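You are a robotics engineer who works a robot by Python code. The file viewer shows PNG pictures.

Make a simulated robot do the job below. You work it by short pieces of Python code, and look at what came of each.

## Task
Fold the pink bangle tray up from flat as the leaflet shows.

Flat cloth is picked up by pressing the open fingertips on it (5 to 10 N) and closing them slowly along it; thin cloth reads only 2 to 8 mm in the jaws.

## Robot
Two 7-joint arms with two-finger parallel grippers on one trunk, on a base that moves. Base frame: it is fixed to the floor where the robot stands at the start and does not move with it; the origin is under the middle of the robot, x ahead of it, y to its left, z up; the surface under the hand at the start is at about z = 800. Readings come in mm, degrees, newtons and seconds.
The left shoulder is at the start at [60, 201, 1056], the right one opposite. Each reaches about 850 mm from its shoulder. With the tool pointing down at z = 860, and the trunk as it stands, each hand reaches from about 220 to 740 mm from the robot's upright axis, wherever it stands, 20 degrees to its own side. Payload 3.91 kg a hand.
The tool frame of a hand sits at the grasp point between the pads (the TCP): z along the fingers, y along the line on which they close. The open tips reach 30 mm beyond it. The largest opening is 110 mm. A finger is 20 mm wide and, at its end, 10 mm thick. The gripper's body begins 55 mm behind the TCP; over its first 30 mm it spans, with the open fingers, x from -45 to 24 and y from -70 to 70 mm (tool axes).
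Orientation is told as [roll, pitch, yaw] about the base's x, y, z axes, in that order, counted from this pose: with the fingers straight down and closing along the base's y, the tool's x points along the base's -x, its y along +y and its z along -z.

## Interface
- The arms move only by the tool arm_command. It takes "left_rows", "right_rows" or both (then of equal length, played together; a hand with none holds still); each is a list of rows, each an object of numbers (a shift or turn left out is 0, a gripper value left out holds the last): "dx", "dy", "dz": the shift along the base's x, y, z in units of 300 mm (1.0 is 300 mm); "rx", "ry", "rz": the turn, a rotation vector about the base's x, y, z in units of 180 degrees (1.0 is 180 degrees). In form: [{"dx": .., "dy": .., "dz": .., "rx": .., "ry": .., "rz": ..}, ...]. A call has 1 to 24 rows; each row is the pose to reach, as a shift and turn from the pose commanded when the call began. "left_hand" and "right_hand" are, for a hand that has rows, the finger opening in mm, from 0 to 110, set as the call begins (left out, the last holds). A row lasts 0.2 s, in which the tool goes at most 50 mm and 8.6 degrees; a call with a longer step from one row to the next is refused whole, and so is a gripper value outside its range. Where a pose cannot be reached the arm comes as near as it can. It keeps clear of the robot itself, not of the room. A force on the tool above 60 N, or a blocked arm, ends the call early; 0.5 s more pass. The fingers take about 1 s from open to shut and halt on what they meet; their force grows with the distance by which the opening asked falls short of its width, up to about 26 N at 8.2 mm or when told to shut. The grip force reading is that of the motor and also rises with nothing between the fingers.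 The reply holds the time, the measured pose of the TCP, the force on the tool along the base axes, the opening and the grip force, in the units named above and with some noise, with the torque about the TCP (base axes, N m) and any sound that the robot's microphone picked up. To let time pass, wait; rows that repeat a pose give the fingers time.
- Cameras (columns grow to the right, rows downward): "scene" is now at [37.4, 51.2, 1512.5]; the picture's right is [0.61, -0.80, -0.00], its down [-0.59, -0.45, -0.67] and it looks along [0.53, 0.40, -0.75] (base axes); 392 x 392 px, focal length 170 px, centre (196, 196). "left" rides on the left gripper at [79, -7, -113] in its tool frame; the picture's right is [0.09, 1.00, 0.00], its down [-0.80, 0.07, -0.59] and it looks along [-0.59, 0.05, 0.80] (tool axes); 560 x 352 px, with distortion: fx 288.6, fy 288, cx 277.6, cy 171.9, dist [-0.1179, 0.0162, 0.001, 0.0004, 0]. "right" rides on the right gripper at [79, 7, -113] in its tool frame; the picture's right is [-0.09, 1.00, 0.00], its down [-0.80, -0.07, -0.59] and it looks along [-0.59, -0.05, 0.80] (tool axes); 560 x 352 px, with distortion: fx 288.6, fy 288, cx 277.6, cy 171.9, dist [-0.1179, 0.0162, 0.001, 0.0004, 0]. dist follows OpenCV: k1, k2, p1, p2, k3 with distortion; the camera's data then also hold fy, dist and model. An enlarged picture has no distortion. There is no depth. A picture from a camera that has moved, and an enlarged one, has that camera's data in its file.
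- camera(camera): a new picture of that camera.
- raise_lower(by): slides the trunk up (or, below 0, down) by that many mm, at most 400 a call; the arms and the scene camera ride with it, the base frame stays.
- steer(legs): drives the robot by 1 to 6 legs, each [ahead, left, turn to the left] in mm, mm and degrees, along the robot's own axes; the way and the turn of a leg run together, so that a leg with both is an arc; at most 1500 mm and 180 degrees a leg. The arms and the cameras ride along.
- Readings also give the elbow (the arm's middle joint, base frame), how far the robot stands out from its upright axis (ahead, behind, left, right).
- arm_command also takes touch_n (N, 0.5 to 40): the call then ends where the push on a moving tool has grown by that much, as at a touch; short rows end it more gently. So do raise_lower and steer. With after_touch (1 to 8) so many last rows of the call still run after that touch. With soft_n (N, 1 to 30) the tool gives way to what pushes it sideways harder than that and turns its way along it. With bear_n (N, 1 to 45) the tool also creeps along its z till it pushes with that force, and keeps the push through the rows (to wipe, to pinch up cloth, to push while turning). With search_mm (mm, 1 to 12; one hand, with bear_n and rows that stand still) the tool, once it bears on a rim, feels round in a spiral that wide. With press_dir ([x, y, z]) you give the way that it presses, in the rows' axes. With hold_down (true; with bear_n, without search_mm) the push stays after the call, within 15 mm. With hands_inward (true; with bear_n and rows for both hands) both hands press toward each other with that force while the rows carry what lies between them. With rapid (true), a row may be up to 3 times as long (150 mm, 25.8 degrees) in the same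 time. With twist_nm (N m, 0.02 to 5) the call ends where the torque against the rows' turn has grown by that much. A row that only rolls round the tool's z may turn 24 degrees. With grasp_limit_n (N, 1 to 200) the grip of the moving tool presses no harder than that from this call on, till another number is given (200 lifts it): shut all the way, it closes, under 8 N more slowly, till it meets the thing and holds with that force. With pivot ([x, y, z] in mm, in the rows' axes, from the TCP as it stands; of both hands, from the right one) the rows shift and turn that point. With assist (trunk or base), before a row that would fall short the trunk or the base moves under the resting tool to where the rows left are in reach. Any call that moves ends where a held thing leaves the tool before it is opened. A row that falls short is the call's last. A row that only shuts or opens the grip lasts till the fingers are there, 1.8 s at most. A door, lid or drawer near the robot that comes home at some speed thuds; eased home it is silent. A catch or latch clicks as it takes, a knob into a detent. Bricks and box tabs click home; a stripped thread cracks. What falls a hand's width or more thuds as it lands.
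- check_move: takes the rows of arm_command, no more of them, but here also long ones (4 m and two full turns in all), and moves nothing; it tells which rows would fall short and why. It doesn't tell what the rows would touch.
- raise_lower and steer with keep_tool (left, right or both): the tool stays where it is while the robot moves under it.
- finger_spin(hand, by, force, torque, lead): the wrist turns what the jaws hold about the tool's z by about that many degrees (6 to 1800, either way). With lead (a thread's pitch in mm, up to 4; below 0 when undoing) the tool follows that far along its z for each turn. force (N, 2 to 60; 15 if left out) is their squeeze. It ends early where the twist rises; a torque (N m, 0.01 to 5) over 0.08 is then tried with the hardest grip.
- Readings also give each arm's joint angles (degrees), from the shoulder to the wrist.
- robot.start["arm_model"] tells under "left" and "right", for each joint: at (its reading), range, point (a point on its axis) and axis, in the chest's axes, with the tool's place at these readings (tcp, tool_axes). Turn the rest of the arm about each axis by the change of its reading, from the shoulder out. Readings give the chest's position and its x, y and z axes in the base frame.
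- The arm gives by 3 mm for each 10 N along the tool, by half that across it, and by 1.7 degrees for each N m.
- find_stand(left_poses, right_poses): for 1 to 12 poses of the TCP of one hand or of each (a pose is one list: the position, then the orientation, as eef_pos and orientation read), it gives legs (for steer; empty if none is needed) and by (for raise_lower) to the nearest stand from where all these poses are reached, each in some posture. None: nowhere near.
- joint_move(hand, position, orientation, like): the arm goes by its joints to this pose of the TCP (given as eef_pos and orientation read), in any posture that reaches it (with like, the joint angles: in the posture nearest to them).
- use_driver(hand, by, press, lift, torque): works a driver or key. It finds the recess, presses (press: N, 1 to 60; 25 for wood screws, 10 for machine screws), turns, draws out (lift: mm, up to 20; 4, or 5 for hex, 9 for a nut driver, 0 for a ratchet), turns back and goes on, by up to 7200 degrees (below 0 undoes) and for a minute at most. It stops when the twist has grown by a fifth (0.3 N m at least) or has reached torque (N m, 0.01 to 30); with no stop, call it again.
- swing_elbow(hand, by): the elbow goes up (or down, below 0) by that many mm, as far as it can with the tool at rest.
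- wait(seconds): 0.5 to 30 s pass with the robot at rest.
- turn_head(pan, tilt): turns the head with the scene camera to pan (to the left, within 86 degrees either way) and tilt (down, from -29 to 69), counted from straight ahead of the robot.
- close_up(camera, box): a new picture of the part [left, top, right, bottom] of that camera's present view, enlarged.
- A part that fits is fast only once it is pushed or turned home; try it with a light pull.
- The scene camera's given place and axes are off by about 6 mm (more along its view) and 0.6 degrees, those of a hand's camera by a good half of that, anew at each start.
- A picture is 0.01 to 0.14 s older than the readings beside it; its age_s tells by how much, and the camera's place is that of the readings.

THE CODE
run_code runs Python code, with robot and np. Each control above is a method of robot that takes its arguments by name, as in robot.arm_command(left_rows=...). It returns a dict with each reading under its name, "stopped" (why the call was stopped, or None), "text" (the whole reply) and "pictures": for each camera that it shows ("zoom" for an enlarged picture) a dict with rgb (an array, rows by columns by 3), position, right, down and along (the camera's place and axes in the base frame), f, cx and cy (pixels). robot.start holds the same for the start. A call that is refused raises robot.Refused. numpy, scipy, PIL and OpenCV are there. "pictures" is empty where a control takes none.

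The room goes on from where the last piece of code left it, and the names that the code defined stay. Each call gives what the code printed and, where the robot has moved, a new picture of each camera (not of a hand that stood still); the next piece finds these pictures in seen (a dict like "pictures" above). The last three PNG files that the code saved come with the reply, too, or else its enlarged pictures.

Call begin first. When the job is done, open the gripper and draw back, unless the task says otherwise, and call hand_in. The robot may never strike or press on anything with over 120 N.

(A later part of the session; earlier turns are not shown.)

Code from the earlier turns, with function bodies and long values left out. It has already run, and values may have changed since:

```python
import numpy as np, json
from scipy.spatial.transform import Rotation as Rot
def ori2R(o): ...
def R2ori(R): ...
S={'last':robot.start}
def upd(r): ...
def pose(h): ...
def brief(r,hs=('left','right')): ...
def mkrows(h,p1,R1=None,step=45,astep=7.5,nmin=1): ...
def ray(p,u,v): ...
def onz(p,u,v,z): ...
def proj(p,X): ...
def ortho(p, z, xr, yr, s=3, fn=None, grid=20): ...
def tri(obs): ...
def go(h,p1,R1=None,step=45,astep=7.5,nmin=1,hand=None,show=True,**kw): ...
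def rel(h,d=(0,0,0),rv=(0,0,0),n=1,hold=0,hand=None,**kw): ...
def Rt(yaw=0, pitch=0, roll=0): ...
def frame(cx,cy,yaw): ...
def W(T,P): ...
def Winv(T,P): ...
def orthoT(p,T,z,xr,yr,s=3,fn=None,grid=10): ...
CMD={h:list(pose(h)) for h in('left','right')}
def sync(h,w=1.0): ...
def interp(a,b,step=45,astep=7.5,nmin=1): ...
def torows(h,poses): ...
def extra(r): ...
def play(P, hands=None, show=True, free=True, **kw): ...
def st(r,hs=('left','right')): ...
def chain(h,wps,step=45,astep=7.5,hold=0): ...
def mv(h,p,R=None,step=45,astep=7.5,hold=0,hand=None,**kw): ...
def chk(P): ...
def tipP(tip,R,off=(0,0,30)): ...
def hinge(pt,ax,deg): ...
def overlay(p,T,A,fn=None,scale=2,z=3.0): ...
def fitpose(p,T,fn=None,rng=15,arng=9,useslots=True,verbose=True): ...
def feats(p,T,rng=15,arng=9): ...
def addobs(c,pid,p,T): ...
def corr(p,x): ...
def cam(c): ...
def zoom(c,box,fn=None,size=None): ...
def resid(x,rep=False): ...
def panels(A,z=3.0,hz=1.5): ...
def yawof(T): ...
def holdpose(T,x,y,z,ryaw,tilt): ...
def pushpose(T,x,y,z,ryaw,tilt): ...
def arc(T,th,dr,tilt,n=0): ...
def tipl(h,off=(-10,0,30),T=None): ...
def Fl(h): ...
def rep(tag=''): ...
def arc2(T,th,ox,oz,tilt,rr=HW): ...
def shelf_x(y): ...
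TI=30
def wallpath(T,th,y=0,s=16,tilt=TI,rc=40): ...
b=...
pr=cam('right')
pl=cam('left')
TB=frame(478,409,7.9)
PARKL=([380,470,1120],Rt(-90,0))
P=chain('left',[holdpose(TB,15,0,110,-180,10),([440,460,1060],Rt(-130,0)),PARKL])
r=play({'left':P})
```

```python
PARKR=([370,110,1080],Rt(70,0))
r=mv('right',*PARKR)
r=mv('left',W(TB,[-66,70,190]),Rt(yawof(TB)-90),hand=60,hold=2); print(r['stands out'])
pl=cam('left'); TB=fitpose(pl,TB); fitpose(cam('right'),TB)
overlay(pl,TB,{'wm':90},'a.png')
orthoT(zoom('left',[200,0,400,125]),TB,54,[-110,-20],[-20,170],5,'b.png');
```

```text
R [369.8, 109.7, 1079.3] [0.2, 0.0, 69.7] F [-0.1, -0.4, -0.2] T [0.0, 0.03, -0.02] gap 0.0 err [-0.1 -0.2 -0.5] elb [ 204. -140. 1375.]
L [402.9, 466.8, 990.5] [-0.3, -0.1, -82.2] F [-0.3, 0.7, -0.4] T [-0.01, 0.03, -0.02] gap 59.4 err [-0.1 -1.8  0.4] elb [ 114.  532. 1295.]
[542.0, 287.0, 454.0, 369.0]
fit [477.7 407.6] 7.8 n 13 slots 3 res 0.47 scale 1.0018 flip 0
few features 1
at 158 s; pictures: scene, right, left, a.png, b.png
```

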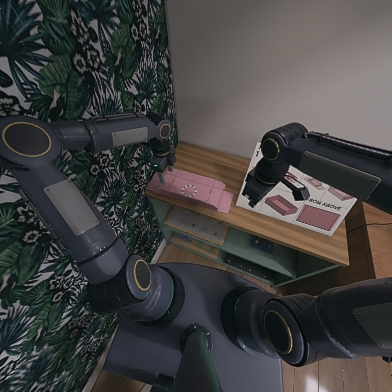

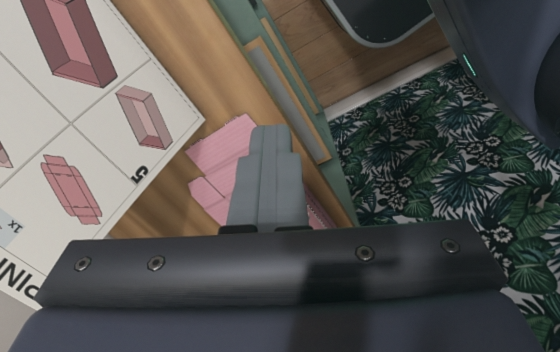

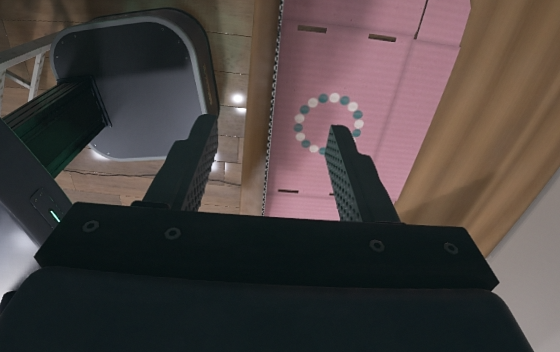

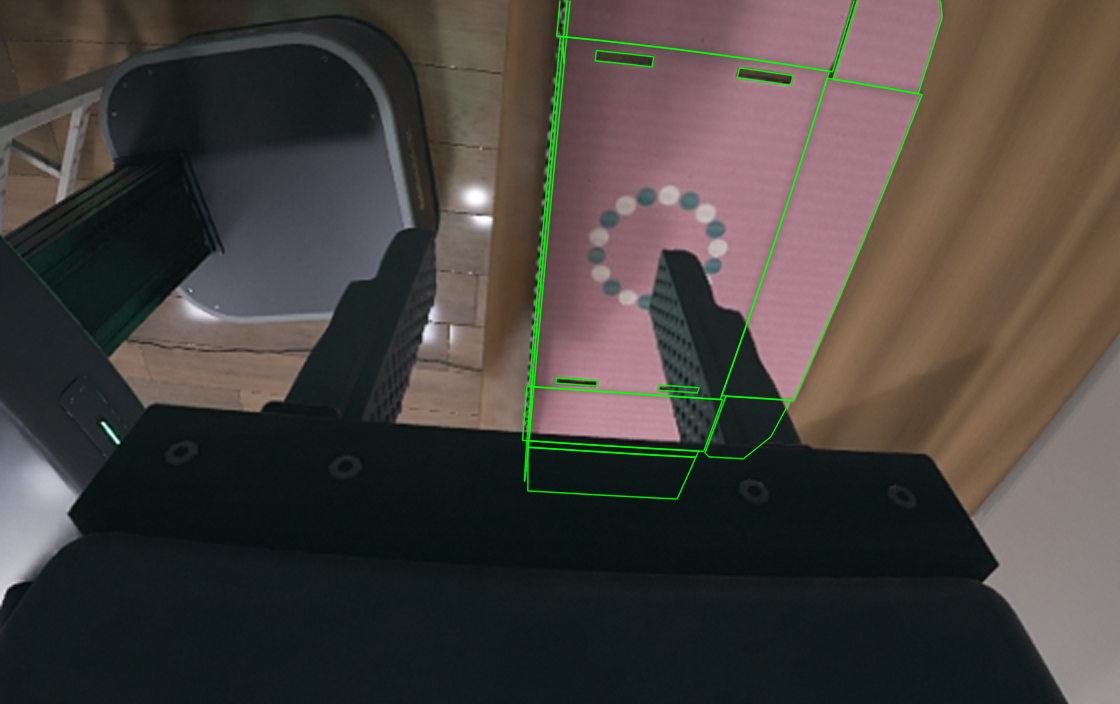

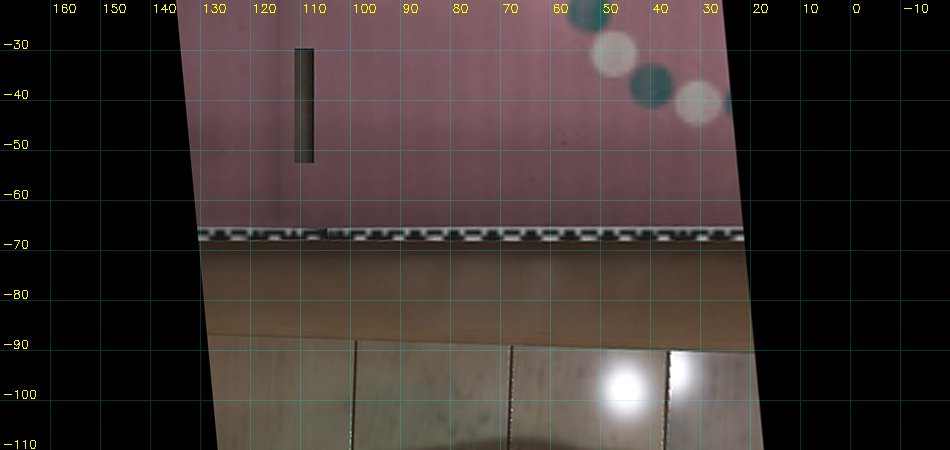

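```python
def grasppose(T,x,y,ztip,ryaw): return (W(T,[x,y,ztip+30]),Rt(yawof(T)+ryaw))
r=mv('left',*grasppose(TB,-66.5,0,70,-90),hand=30)
r=mv('left',*grasppose(TB,-66.5,0,22,-90),step=15,hold=1)
r=mv('left',*CMD['left'],hand=0,hold=4,grasp_limit_n=15); print(r['left_gripper_force'])
r=mv('left',*grasppose(TB,-66.5,0,47,-90),step=8,hold=2); print(r['stands out'])
zoom('scene',[125,135,255,265],'a.png',900);
```

```text
L [411.1, 399.0, 900.4] [0.1, 0.0, -82.1] F [-0.4, -0.1, -0.4] T [0.02, -0.01, -0.01] gap 30.7 err [-0.5  0.3  0.3] elb [ 175.  524. 1267.]
L [411.4, 398.7, 851.2] [0.1, -0.1, -82.1] F [0.1, 0.4, 1.0] T [-0.01, -0.02, -0.03] gap 30.7 err [-0.3  0.1 -0.6] elb [ 193.  526. 1243.]
L [411.4, 398.6, 851.4] [0.0, -0.1, -82.1] F [0.7, 0.8, 3.4] T [0.06, 0.0, -0.04] gap 2.4 err [-0.3 -0.  -0.4] elb [ 193.  526. 1243.]
15.2
L [411.4, 399.1, 876.2] [-0.1, 0.0, -82.1] F [-0.7, -0.1, 0.3] T [0.05, 0.01, -0.02] gap 2.4 err [-0.3  0.4 -0.6] elb [ 184.  526. 1255.]
[531.0, 287.0, 430.0, 369.0]
at 165 s; pictures: scene, left, a.png
```

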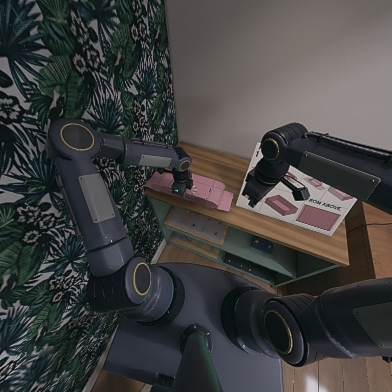

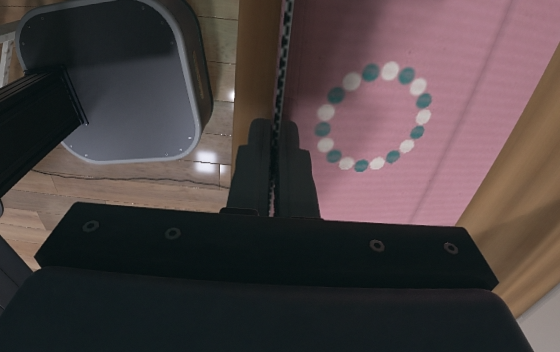

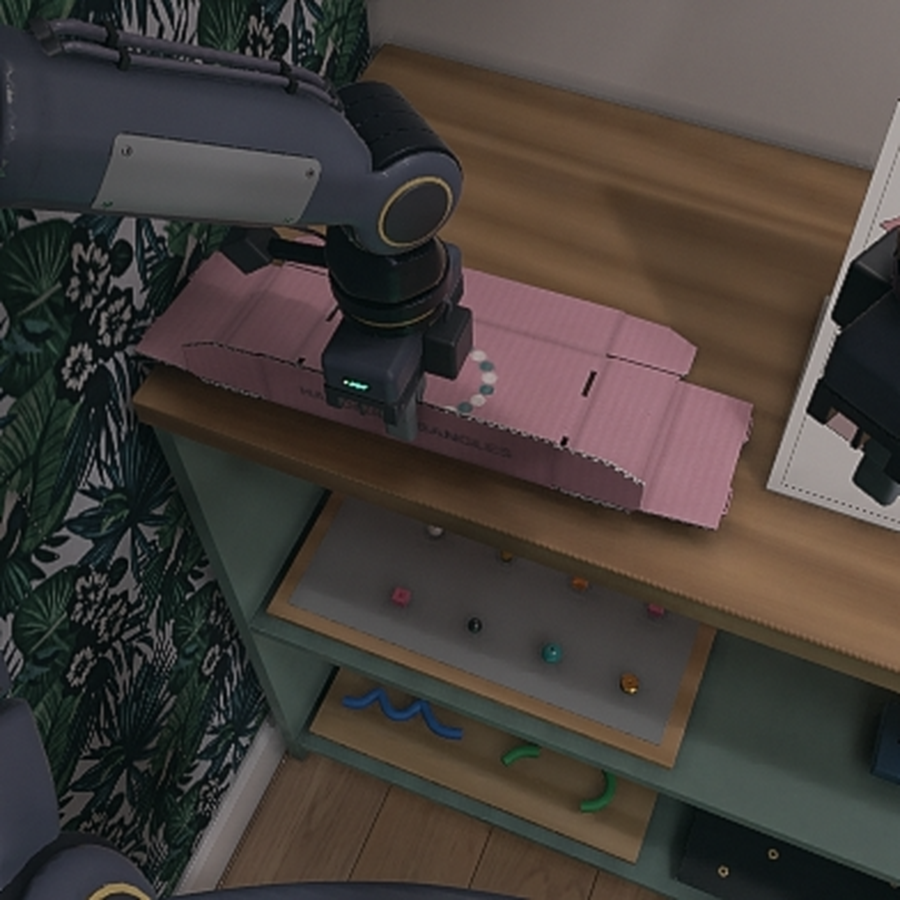

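```python
def carry(h,T0,T1,loc,ztip,ryaw,dyaw,astep=6,a=0,b=1):
    n=max(2,int(np.ceil(max(abs(dyaw)/astep,np.linalg.norm(T1[:2,3]-T0[:2,3])/20)*(b-a))))
    out=[]
    for s in np.linspace(a,b,n+1)[1:]:
        c=T0[:2,3]*(1-s)+T1[:2,3]*s
        out.append(grasppose(frame(*c,yawof(T0)+dyaw*s),*loc,ztip,ryaw))
    return out
r=mv('left',*grasppose(TB,-66.5,0,57,-90),step=8)
T1=frame(476,410,186.5); dy=186.5-yawof(TB)
print(chk({'left':carry('left',TB,T1,(-66.5,0),57,-90,dy,astep=12)}))
for a,b in((0,.25),(.25,.5),(.5,.75),(.75,1)):
    r=play({'left':carry('left',TB,T1,(-66.5,0),57,-90,dy,a=a,b=b)}); print(r['stands out'],r['left_joint angles'])
    if r['stopped'] or r['left_elbow'][1]>555: break
zoom('scene',[125,135,255,265],'a.png',900);
```

```text
L [411.8, 399.1, 887.4] [-0.1, -0.1, -82.1] F [-0.7, -0.3, 1.2] T [-0.02, 0.04, 0.04] gap 2.4 err [0.  0.4 0.3] elb [ 182.  528. 1257.]
every row is in reach
L [436.1, 354.3, 886.0] [-0.2, 0.4, -37.7] F [0.3, 0.6, -0.2] T [0.0, 0.02, -0.02] gap 2.4 err [-0.5 -0.9 -0.8] elb [ 212.  484. 1267.]
[544.0, 287.0, 377.0, 370.0] [5.3, 46.8, 25.6, 96.4, -47.5, 56.5, -7.1]
L [484.5, 342.5, 888.6] [0.0, 0.1, 7.0] F [0.3, 0.2, -1.2] T [-0.06, -0.03, -0.02] gap 2.4 err [-0.5 -0.2  1.2] elb [ 241.  450. 1258.]
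[583.0, 287.0, 334.0, 370.0] [-3.0, 51.4, 17.6, 84.8, -40.1, 58.3, 31.3]
L [529.5, 368.8, 886.4] [-0.1, -0.2, 51.9] F [-0.3, -0.2, -0.6] T [-0.03, -0.05, -0.05] gap 2.4 err [ 0.6  0.4 -0.5] elb [ 261.  428. 1246.]
[629.0, 287.0, 305.0, 370.0] [-7.2, 55.6, 7.8, 72.5, -30.6, 60.1, 64.8]
L [543.3, 417.5, 886.5] [0.1, 0.1, 96.6] F [0.8, 0.6, -0.3] T [0.02, -0.02, 0.0] gap 2.4 err [ 0.9 -0.  -0.4] elb [ 266.  427. 1242.]
[662.0, 287.0, 297.0, 370.0] [-7.3, 56.8, -0.7, 66.2, -22.1, 61.2, 98.8]
at 174 s; pictures: scene, left, a.png
```

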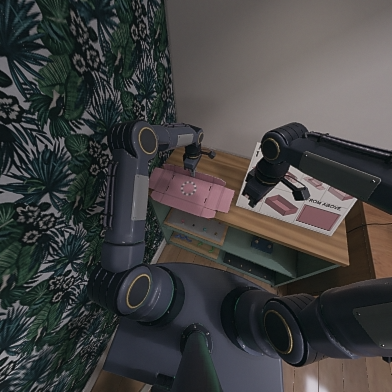

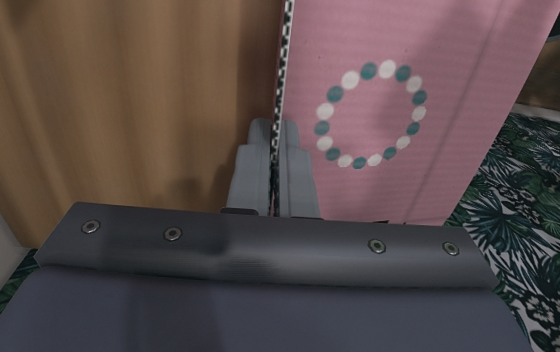

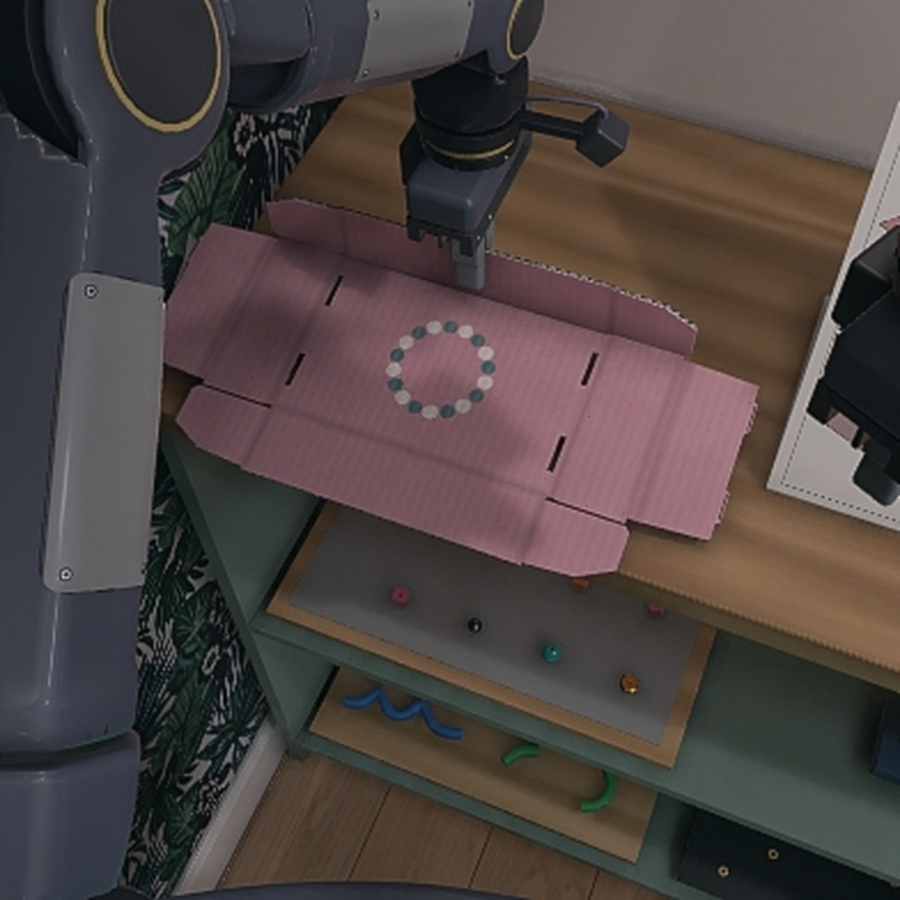

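```python
r=mv('left',*grasppose(T1,-66.5,0,22,-90),step=6,hold=2)
r=mv('left',*CMD['left'],hand=30,hold=3)
r=mv('left',*grasppose(T1,-66.5,0,100,-90),step=20)
TB=frame(476,410,6.5)
P=chain('left',[(W(TB,[30,0,150]),Rt(6.5)),(W(TB,[30,0,150]),Rt(-83.5)),(W(TB,[30,0,140]),Rt(-173.5)),holdpose(TB,15,0,90,-180,20)],astep=8.3)
print(chk({'left':P[::3]+P[-1:]}))
r=play({'left':P+[P[-1]]*2},{'left':110}); print(r['left_joint angles'])
pl=cam('left'); TB=fitpose(pl,TB); overlay(pl,TB,{'wp':89},'a.png');
```

```text
L [541.5, 418.1, 852.2] [0.2, 0.1, 96.5] F [-0.5, 0.5, 0.5] T [-0.05, 0.05, -0.03] gap 2.4 err [-0.4  0.4  0.2] elb [ 277.  427. 1226.]
L [541.6, 417.8, 852.3] [0.2, 0.1, 96.5] F [0.1, 0.5, 0.9] T [0.0, 0.01, -0.02] gap 30.5 err [-0.2  0.1  0.2] elb [ 277.  428. 1228.]
L [542.3, 418.0, 930.3] [0.2, 0.1, 96.5] F [-0.6, -0.4, 0.3] T [0.03, 0.04, 0.0] gap 30.5 err [0.2 0.4 0.2] elb [ 253.  430. 1260.]
left hand would fall short: row 9, 10, 11 (row 9: the arm would meet the other arm; short by 1.0 mm and 35.0 degrees; another posture of the arm reaches the last pose; with assist the robot looks for a place from which the rows are in reach)
L [491.5, 410.3, 922.2] [-0.1, -20.2, -173.6] F [0.3, 0.7, 0.0] T [-0.01, -0.02, -0.01] gap 110.1 err [-0.2 -1.1  0.4] elb [ 266.  505. 1171.]
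[11.2, 64.8, 43.6, 59.3, -52.0, 98.5, -157.2]
fit [474.5 409.5] 6.42 n 19 slots 2 res 0.54 scale 0.9964 flip 1
at 186 s; pictures: scene, left, a.png
```

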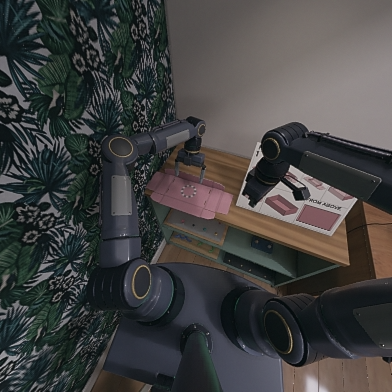

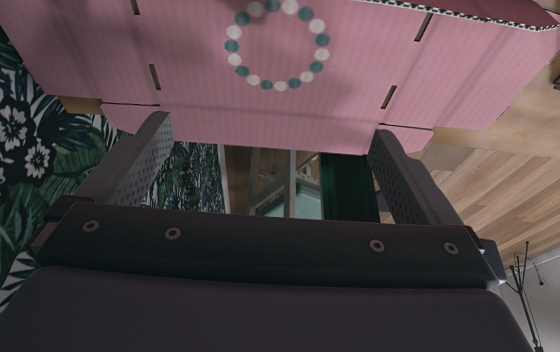

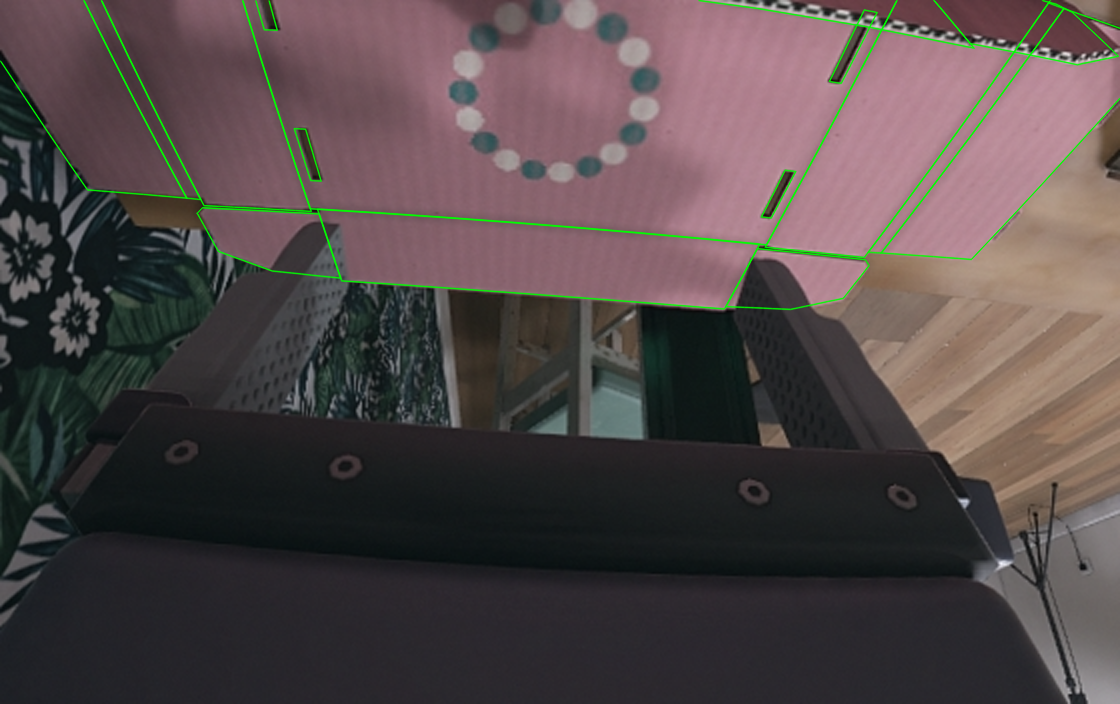

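```python
TB=frame(474.5,409.5,6.45)
r=mv('left',*holdpose(TB,15,0,12,-180,20),step=25)
r=mv('left',*holdpose(TB,15,0,-6,-180,20),step=3,hold=2,free=False)
wps=[([330,170,980],Rt(25,-10)),pushpose(TB,-140,-80,70,0,25),pushpose(TB,-135,0,30,0,TI)]
P=chain('right',wps,step=35,hold=2)
print(chk({'right':wps+[pushpose(TB,-122,0,-14,0,TI)]+[wallpath(TB,t) for t in range(0,140,15)]}))
r=play({'right':P})
r=mv('right',*pushpose(TB,-122,0,-14,0,TI),step=10,hold=2); rep()
overlay(cam('right'),TB,{'wp':89},'a.png');
```

```text
L [490.1, 410.7, 842.7] [-0.1, -20.0, -173.6] F [-0.4, -0.6, -1.2] T [0.0, 0.0, -0.02] gap 110.1 err [-0.1 -0.4 -0.7] elb [ 275.  512. 1129.]
L [490.9, 411.6, 834.9] [0.0, -19.9, -173.5] F [-3.0, 1.6, 20.2] T [-0.07, 0.06, -0.05] gap 109.8 err [0.6 0.3 9.3] elb [ 276.  508. 1122.]
every row is in reach
R [316.0, 392.5, 853.0] [-0.1, -29.8, 6.3] F [0.1, 0.2, 0.1] T [-0.02, -0.01, -0.01] gap 0.0 err [-0.6  0.6  1.5] elb [ 188.  184. 1272.]
R [330.4, 392.5, 807.0] [-0.2, -30.0, 6.3] F [-0.8, 0.0, -0.3] T [0.01, 0.0, -0.04] gap 0.0 err [ 0.5 -0.5  0. ] elb [ 187.  205. 1242.]
 tipR [-121.4   -0.9  -14. ] FR [-0.8  0.1 -0.3] | tipL [15.8  0.2  3.3] FL [-2.3  1.1 20.9]
at 194 s; pictures: scene, right, left, a.png
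```

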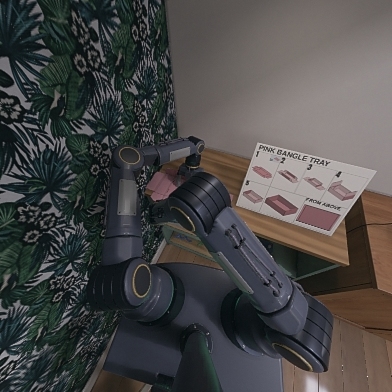

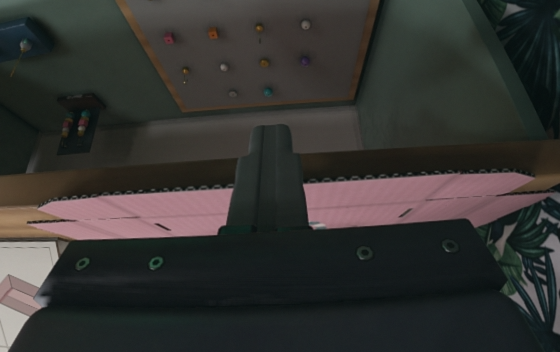

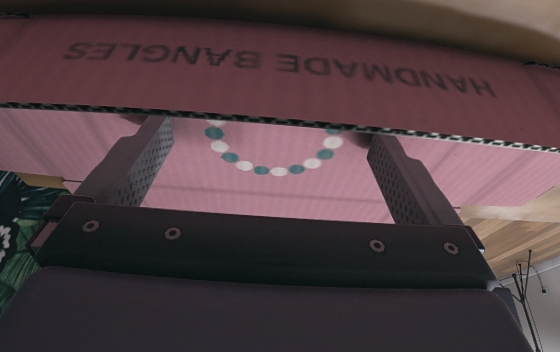

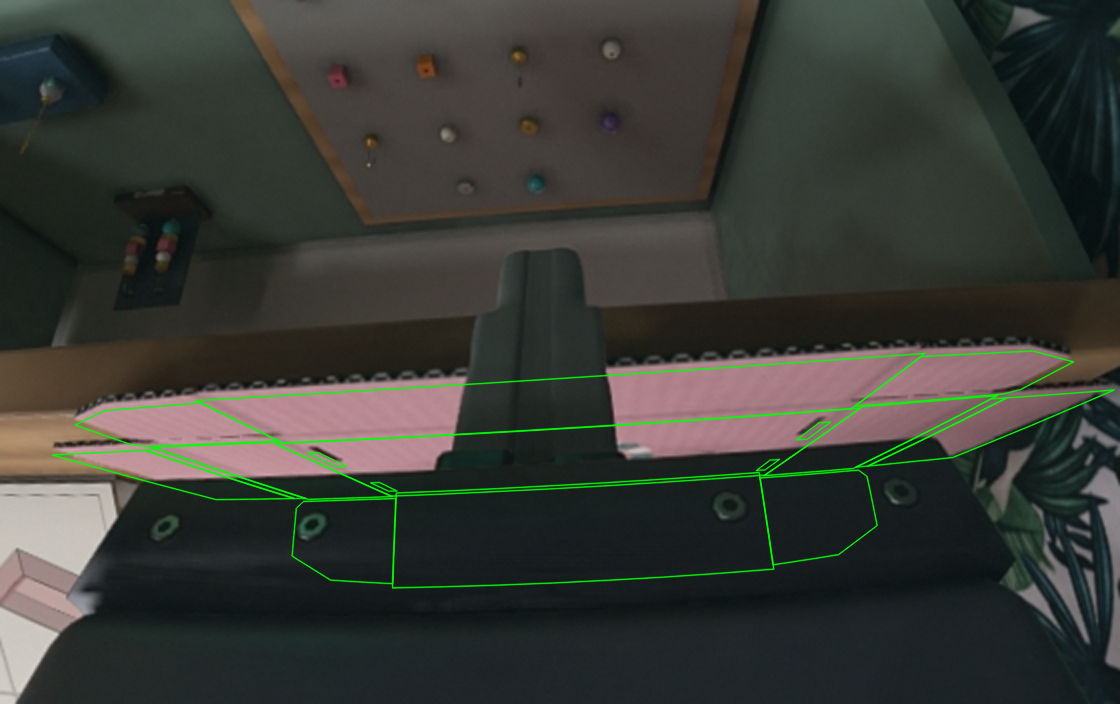

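```python
r=play({'right':chain('right',[wallpath(TB,0)],step=4,hold=1)},free=False,show=False); rep(0)
Tb=frame(*W(TB,[2,0,0])[:2],yawof(TB))
for a,b in((0,20),(20,50),(50,90),(90,120),(120,137)):
    T=TB if b<=50 else Tb
    r=play({'right':[wallpath(T,t,rc=42) for t in np.linspace(a,b,7)[1:]]+[wallpath(T,b,rc=42)]*3},free=False,show=False); rep(b)
    if np.linalg.norm(Fl('right'))>15: break
overlay(cam('right'),Tb,{'wm':133,'wp':89},'a.png',z=0)
r=play({'right':[wallpath(Tb,t,rc=42) for t in (130,120,110,100,90,80,70)]},free=False,show=False); rep()
r=mv('right',*pushpose(TB,-125,-20,50,0,25),hold=2)
overlay(cam('right'),Tb,{'wm':89,'wp':89},'b.png',z=0);
```

```text
0 tipR [-110.5    1.7  -15.2] FR [-0.4 -0.4 -0.2] | tipL [15.8  0.2  3.3] FL [-1.4  0.5 19.8]
20 tipR [-109.3    0.6    2.8] FR [-4.6  0.5 -4.3] | tipL [15.8  0.2  3.4] FL [-1.4  0.9 19.6]
50 tipR [-95.7   0.5  25.8] FR [-7.1 -1.7  0. ] | tipL [16.8  0.4  3. ] FL [-0.5  0.3 19.2]
90 tipR [-67.6   0.3  42.1] FR [-5.6  0.4 -0.1] | tipL [16.9  0.4  3. ] FL [-1.   0.2 19.7]
120 tipR [-45.4  -0.3  39.2] FR [-4.8 -1.3  2.9] | tipL [16.9  0.4  3. ] FL [-0.9  1.  19.1]
137 tipR [-36.6  -0.5  31.4] FR [-6.8 -2.3  4.5] | tipL [16.9  0.4  3. ] FL [ 0.4  0.5 19.3]
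 tipR [-77.   -0.3  37. ] FR [-0.7 -0.8 -0.4] | tipL [17.   0.4  3. ] FL [-0.8  0.3 19.2]
R [331.6, 374.2, 871.3] [-0.3, -25.1, 6.8] F [0.3, 0.5, 0.8] T [0.03, 0.01, 0.02] gap 0.0 err [ 0.5  0.8 -1.2] elb [ 212.  159. 1290.]
at 208 s; pictures: scene, right, a.png, b.png
```

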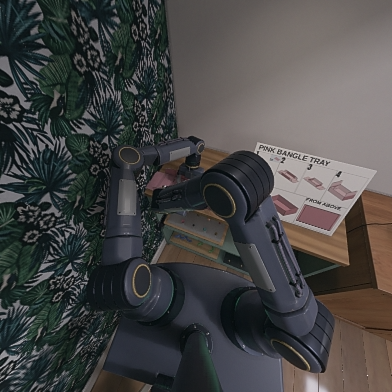

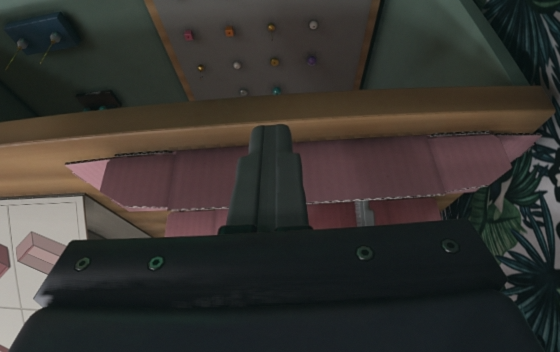

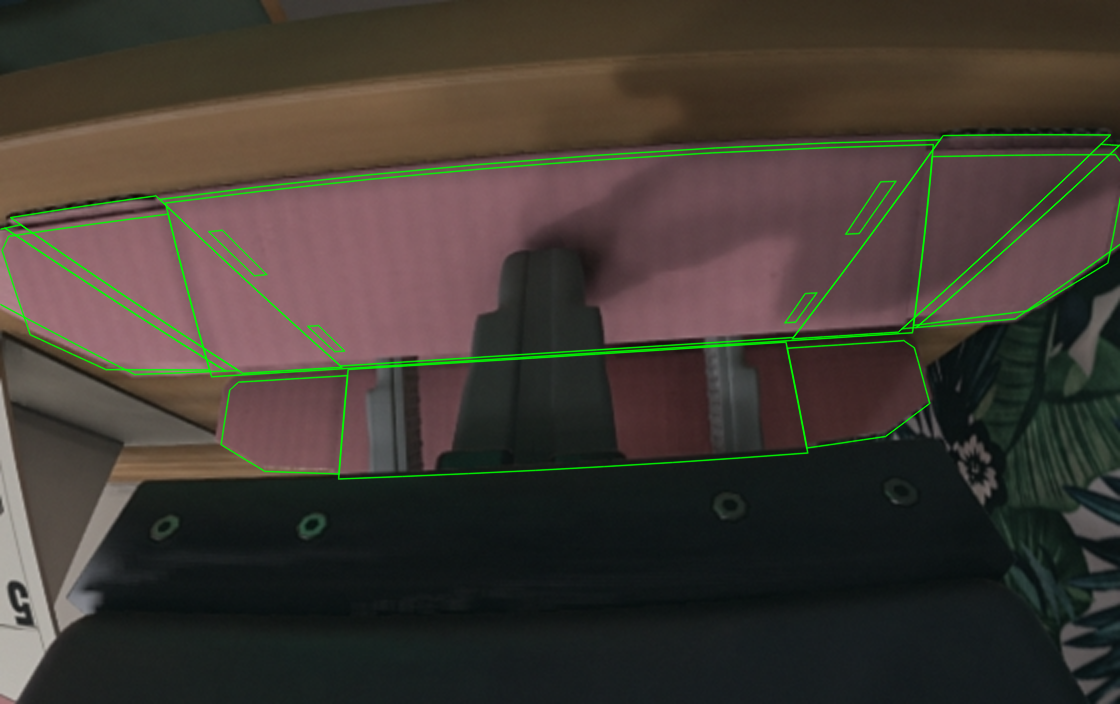

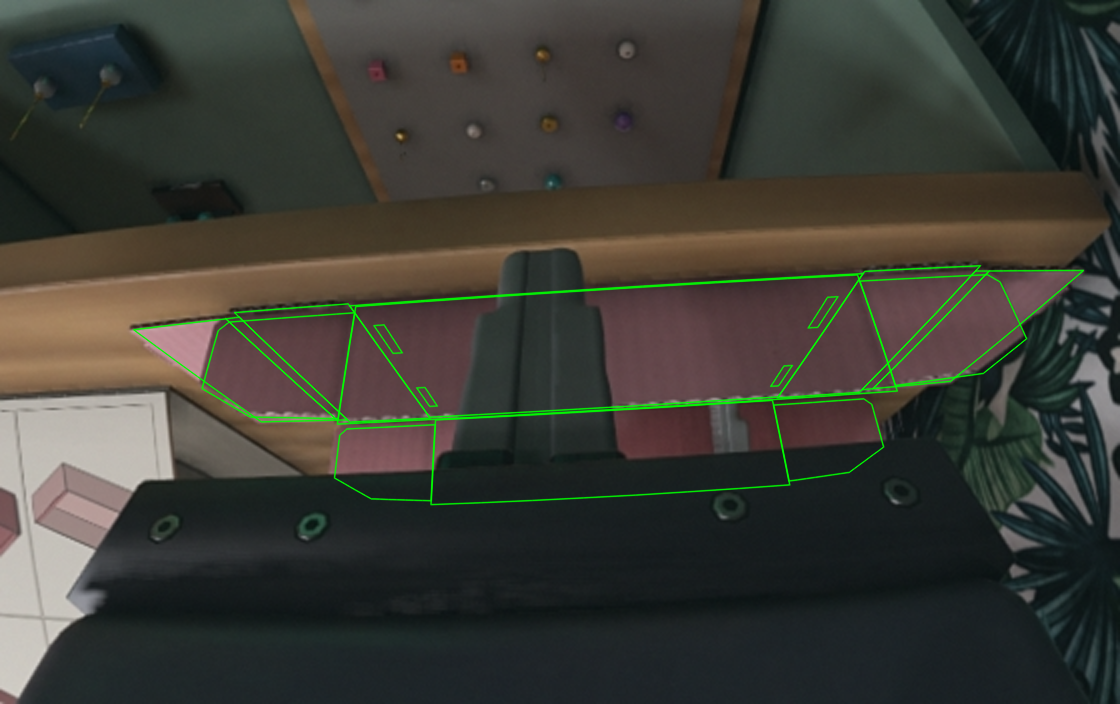

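```python
r=mv('right',[300,280,900],Rt(20,-20))
r=mv('right',[320,120,1000],Rt(40,0))
TB=Tb
r=mv('left',*holdpose(TB,15,0,20,-180,20),step=8)
P=chain('left',[holdpose(TB,15,0,100,-180,10),(W(TB,[0,70,190]),Rt(yawof(TB)-90))],hold=2)
r=play({'left':P}); print(r['stands out'])
pl=cam('left'); TB=fitpose(pl,TB)
overlay(pl,TB,{'wm':90,'wp':90},'a.png')
orthoT(pl,TB,54,[-110,110],[-170,170],3,'b.png');
```

```text
R [300.3, 280.9, 900.7] [0.2, -19.9, 20.0] F [0.3, 0.7, -0.8] T [0.02, 0.03, 0.02] gap 0.0 err [0.2 0.7 0.5] elb [ 228.   72. 1345.]
R [319.8, 119.8, 999.8] [0.4, -0.5, 40.0] F [0.5, 0.4, 0.5] T [0.04, 0.0, 0.04] gap 0.0 err [-0.1 -0.2 -0.2] elb [ 219. -125. 1372.]
L [491.9, 411.3, 850.8] [-0.1, -20.1, -173.6] F [-0.3, -0.6, 0.4] T [-0.04, -0.07, 0.02] gap 110.3 err [-0.3 -0.2 -0.6] elb [ 275.  509. 1134.]
L [470.3, 479.8, 989.6] [0.1, -0.1, -83.5] F [0.6, -0.6, 0.2] T [-0.03, 0.01, 0.0] gap 110.3 err [ 1.3  0.4 -0.3] elb [ 167.  528. 1266.]
[622.0, 287.0, 436.0, 359.0]
fit [474.7 408.1] 6.29 n 20 slots 4 res 0.49 scale 1.0037 flip 1
at 216 s; pictures: scene, right, left, a.png, b.png
```

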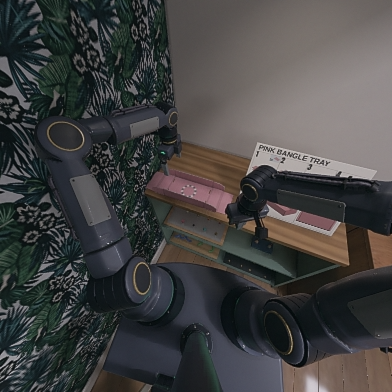

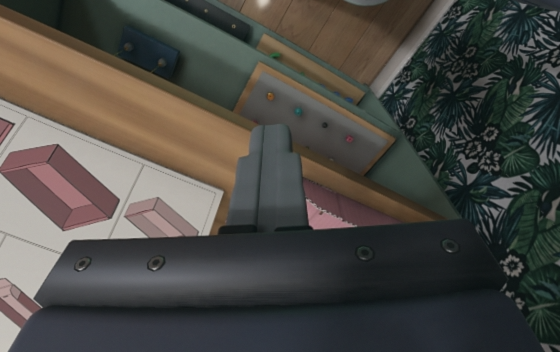

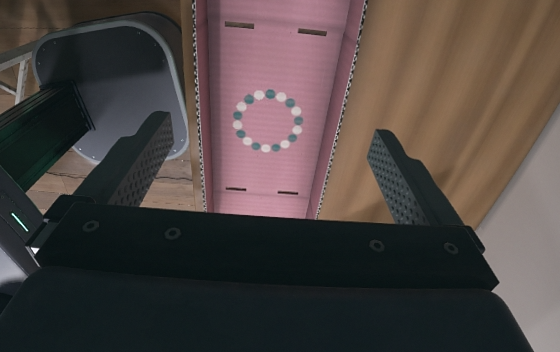

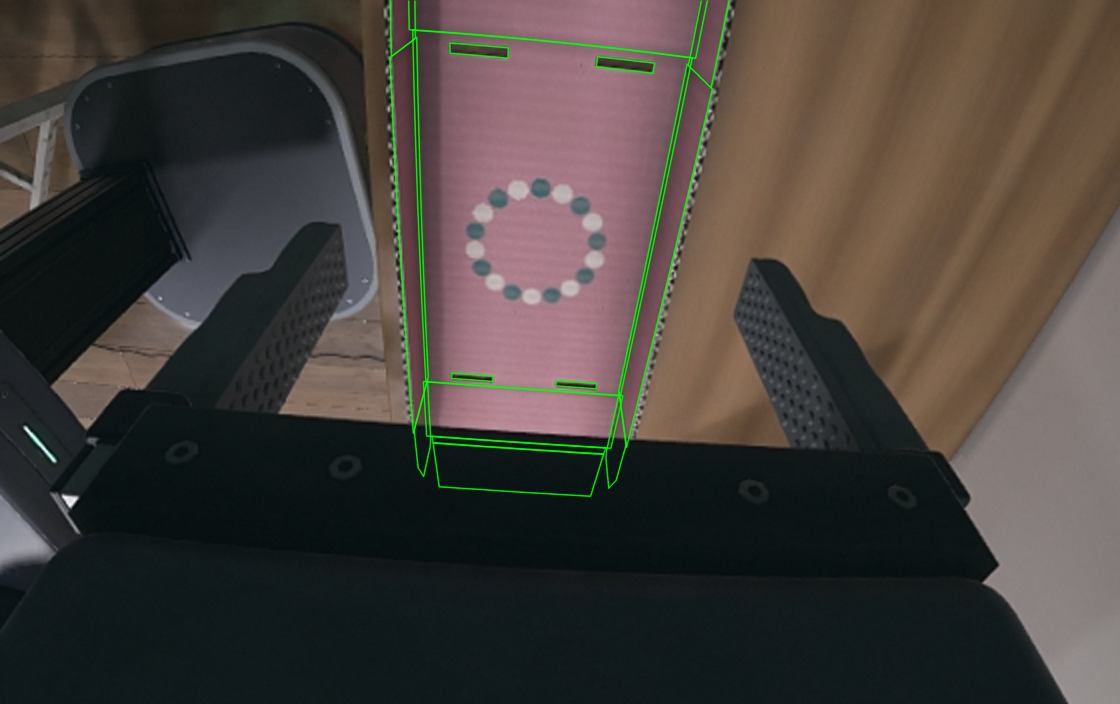

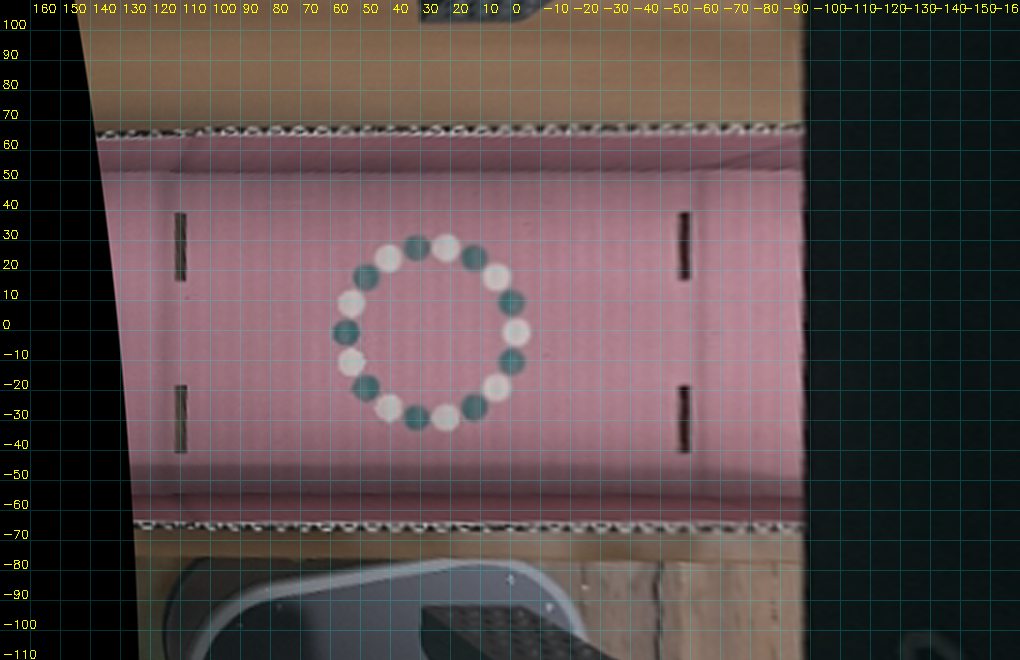

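```python
def regrasp_move(T0,T1,dyaw,xw,ryaw,lift=25,h='left',open_=30,ztip=22):
    r=mv(h,*grasppose(T0,xw,0,75,ryaw),hand=open_,hold=1)
    r=mv(h,*grasppose(T0,xw,0,ztip,ryaw),step=15,hold=1,show=False)
    r=mv(h,*CMD[h],hand=0,hold=4,grasp_limit_n=15,show=False); print('gap',r[h+'_finger_gap'],r[h+'_gripper_force'])
    assert 1<r[h+'_finger_gap']<5
    r=mv(h,*grasppose(T0,xw,0,ztip+lift,ryaw),step=8,show=False)
    n=max(1,int(np.ceil(abs(dyaw)/60)))
    for i in range(n):
        r=play({h:carry(h,T0,T1,(xw,0),ztip+lift,ryaw,dyaw,a=i/n,b=(i+1)/n)})
        assert r['stopped'] is None and r['left_elbow'][1]<565
    T1=frame(*T1[:2,3],yawof(T0)+dyaw)
    r=mv(h,*grasppose(T1,xw,0,ztip,ryaw),step=6,hold=2,show=False)
    r=mv(h,*CMD[h],hand=open_,hold=3,show=False)
    r=mv(h,*grasppose(T1,xw,0,90,ryaw),step=20)
    return T1
TB=regrasp_move(TB,frame(505,405,-45),-45-yawof(TB),-66,-90)
def endframe(T): return frame(*T[:2,3],yawof(T)+90)
E=endframe(TB)
r=mv('left',*holdpose(E,30,0,100,-180,10),hand=80,hold=2)
pl=cam('left'); TB=fitpose(pl,TB); E=endframe(TB); overlay(pl,TB,{'wm':90,'wp':90},'a.png'); print(r['left_joint angles'])
```

```text
L [409.4, 401.6, 903.8] [0.0, 0.1, -83.8] F [0.9, 0.2, -0.8] T [0.0, 0.01, 0.02] gap 78.4 err [ 0.3  0.5 -0.9] elb [ 171.  520. 1274.]
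gap 2.4 15.9
>> ['the left forearm leant on something, up to 47 N', 'hardest press of base, trunk or arm so far: 36 N', 'stops so far: 1', 'stopped in row 9 (left hand): the arm was blocked; the commanded pose is now the measured one']
L [445.7, 441.3, 880.7] [0.2, 0.4, -124.4] F [1.2, -0.2, -1.2] T [0.03, 0.02, 0.01] gap 2.4 err [0. 0. 0.] elb [ 190.  534. 1238.]
Traceback (most recent call last):
  File "code45", line 17, in <module>
    TB=regrasp_move(TB,frame(505,405,-45),-45-yawof(TB),-66,-90)
  File "code45", line 11, in regrasp_move
    assert r['stopped'] is None and r['left_elbow'][1]<565
           ^^^^^^^^^^^^^^^^^^^^^^^^^^^^^^^^^^^^^^^^^^^^^^^
AssertionError
at 226 s; hardest press of base, trunk or arm so far: 36 N; pictures: scene, left
```

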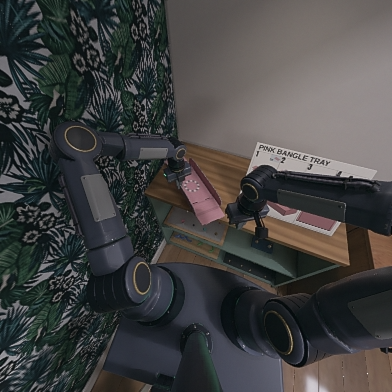

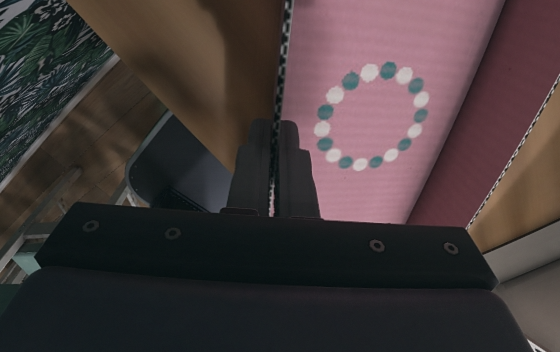

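```python
def clearL(r=None):
    r=r or S['last']; e=r['left_elbow']; return 595+0.1075*e[0]-80-e[1]
r=upd(robot.swing_elbow(hand='left',by=35)); print(r['text']); print('clear',clearL())
```

```text
t: 226.7
left_eef_pos: [445.9, 441.0, 880.7]
left_orientation: [0.2, 0.4, -124.3]
left_ft_force: [0.1, -0.7, -1.0]
left_ft_torque: [0.03, 0.03, -0.03]
left_finger_gap: 2.4
left_gripper_force: 15.4
left_joint angles: [9.1, 44.3, 16.7, 91.2, -40.5, 54.1, -110.8]
left_elbow: [195.7, 498.9, 1267.4]
right_eef_pos: [321.1, 121.0, 999.2]
right_orientation: [0.2, -0.1, 40.0]
right_ft_force: [-0.2, 0.4, 0.0]
right_ft_torque: [0.03, 0.0, -0.02]
right_finger_gap: 0.0
right_gripper_force: 13.1
right_joint angles: [-19.0, 14.9, 17.1, 122.8, -24.3, 57.3, 28.1]
right_elbow: [221.3, -125.6, 1368.8]
trunk travel left (down, up): [-499.0, 91.0]
robot x, y, heading: [5.9, 112.3, 16.0]
stands out: [597.0, 287.0, 394.0, 360.0]
chest position: [5.7, 110.5, 1054.7]
chest axes: [[0.9603, 0.2789, -0.0018], [-0.2789, 0.9603, 0.0], [0.0017, 0.0005, 1.0]]
head pan, tilt: [12.1, 55.0]
hardest press of base, trunk or arm so far: 36 N
stops so far: 1
clear 37.13774999999998
at 227 s; hardest press of base, trunk or arm so far: 36 N; pictures: scene
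```

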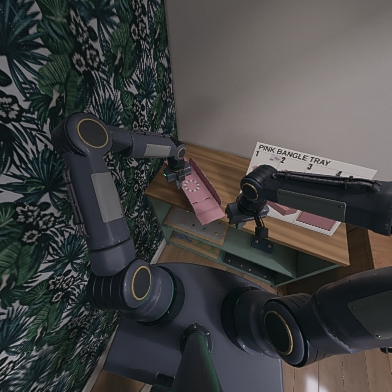

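```python
r=upd(robot.steer(legs=[[0,-80,0]],keep_tool='both')); print(extra(r)); sync('left');sync('right'); st(r); print(r['robot x, y, heading'],'clear',clearL())
def extra(r):
    return [l for l in r['text'].split('\n') if not any(l.startswith(k) for k in('t:','left_','right_','trunk travel','robot x','stands out','chest','head pan','left joints','right joints','hardest press of base, trunk or arm so far: 36','stops so far: 1'))]
_play=play
def play(P,hands=None,show=True,free=True,**kw):
    if 'left' not in P or 'bear_n' in kw: return _play(P,hands,show,free,**kw)
    n=max(len(v) for v in P.values()); P={h:v+[v[-1]]*(n-len(v)) for h,v in P.items()}
    i=0
    while i<n:
        c=clearL()
        if c<40:
            r=upd(robot.swing_elbow(hand='left',by=25)); print('  elbow swung',round(c),'->',round(clearL()),extra(r)); c=clearL()
            assert c>20
        # rows that may be run before the next look at the elbow
        j=i; used=0; a=CMD['left']
        while j<n:
            b=P['left'][j]
            used+=0.8*np.linalg.norm(np.array(b[0])-a[0])+1.3*np.degrees(Rot.from_matrix(b[1]@a[1].T).magnitude()); a=b
            if used>c-10 and j>i: break
            j+=1
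            if j-i==24: break
        r=_play({h:v[i:j] for h,v in P.items()},hands if i==0 else None,False,free,**kw); i=j
        if r['stopped'] is not None or any('short' in e for e in extra(r)): break
    if show: st(r,P.keys()); print('  clear',round(clearL()))
    return r
```

```text
['hardest press of base, trunk or arm so far: 36 N', 'stops so far: 1']
L [445.3, 444.5, 880.8] [0.1, 0.3, -124.4] F [0.2, 1.2, 0.0] T [0.0, 0.05, -0.02] gap 2.4 err [0. 0. 0.] elb [ 189.  450. 1267.]
R [321.1, 123.5, 999.2] [0.2, -0.1, 40.0] F [-0.5, -0.3, 0.2] T [0.0, -0.02, -0.03] gap 0.0 err [0. 0. 0.] elb [ 273. -145. 1367.]
[19.2, 35.7, 16.0] clear 85.73899999999992
at 229 s; hardest press of base, trunk or arm so far: 36 N; pictures: scene
```

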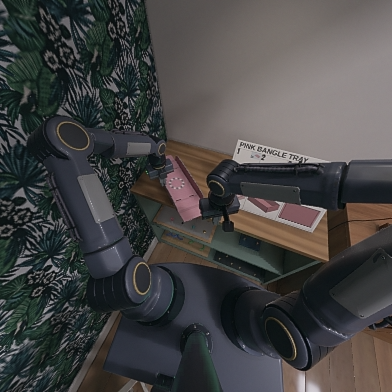

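```python
T1=frame(510,388,-45)
r=mv('left',*grasppose(T1,-66,0,47,-90),step=15,astep=5)
r=mv('left',*grasppose(T1,-66,0,22,-90),step=6,hold=2)
r=mv('left',*CMD['left'],hand=30,hold=3,show=False)
r=mv('left',*grasppose(T1,-66,0,90,-90),step=20)
TB=T1
def endframe(T): return frame(*T[:2,3],yawof(T)+90)
E=endframe(TB)
r=mv('left',*holdpose(E,30,0,110,-180,10),hand=80,hold=2)
r=upd(robot.turn_head(pan=22,tilt=52))
pl=cam('left'); TB=fitpose(pl,TB); E=endframe(TB); overlay(pl,TB,{'wm':90,'wp':90},'a.png'); print(r['left_joint angles'])
```

```text
L [464.5, 432.9, 876.7] [-0.1, 0.0, -134.8] F [0.0, -0.2, -0.8] T [0.01, 0.0, -0.01] gap 2.4 err [ 0.9 -1.3 -0.2] elb [ 206.  454. 1257.]
  clear 83
L [463.2, 434.4, 851.8] [0.0, 0.1, -135.2] F [0.6, -0.5, -0.1] T [0.02, -0.04, -0.03] gap 2.4 err [-0.1 -0.2 -0.2] elb [ 211.  458. 1243.]
  clear 80
L [463.7, 434.9, 921.3] [0.0, 0.0, -135.2] F [-0.1, 0.1, -0.1] T [0.0, -0.02, 0.01] gap 30.5 err [0.3 0.2 1. ] elb [ 187.  447. 1274.]
  clear 88
L [528.8, 407.0, 940.5] [0.1, -9.9, -134.8] F [0.8, 0.3, -0.2] T [0.01, 0.02, -0.02] gap 79.4 err [ 0.7  0.8 -0.6] elb [ 249.  433. 1227.]
  clear 109
fit [509.6 384.6] -45.09 n 19 slots 2 res 0.51 scale 1.0081 flip 1
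[10.8, 53.3, 22.6, 60.1, -32.5, 81.5, -136.1]
at 237 s; hardest press of base, trunk or arm so far: 36 N; pictures: scene, left, a.png
```

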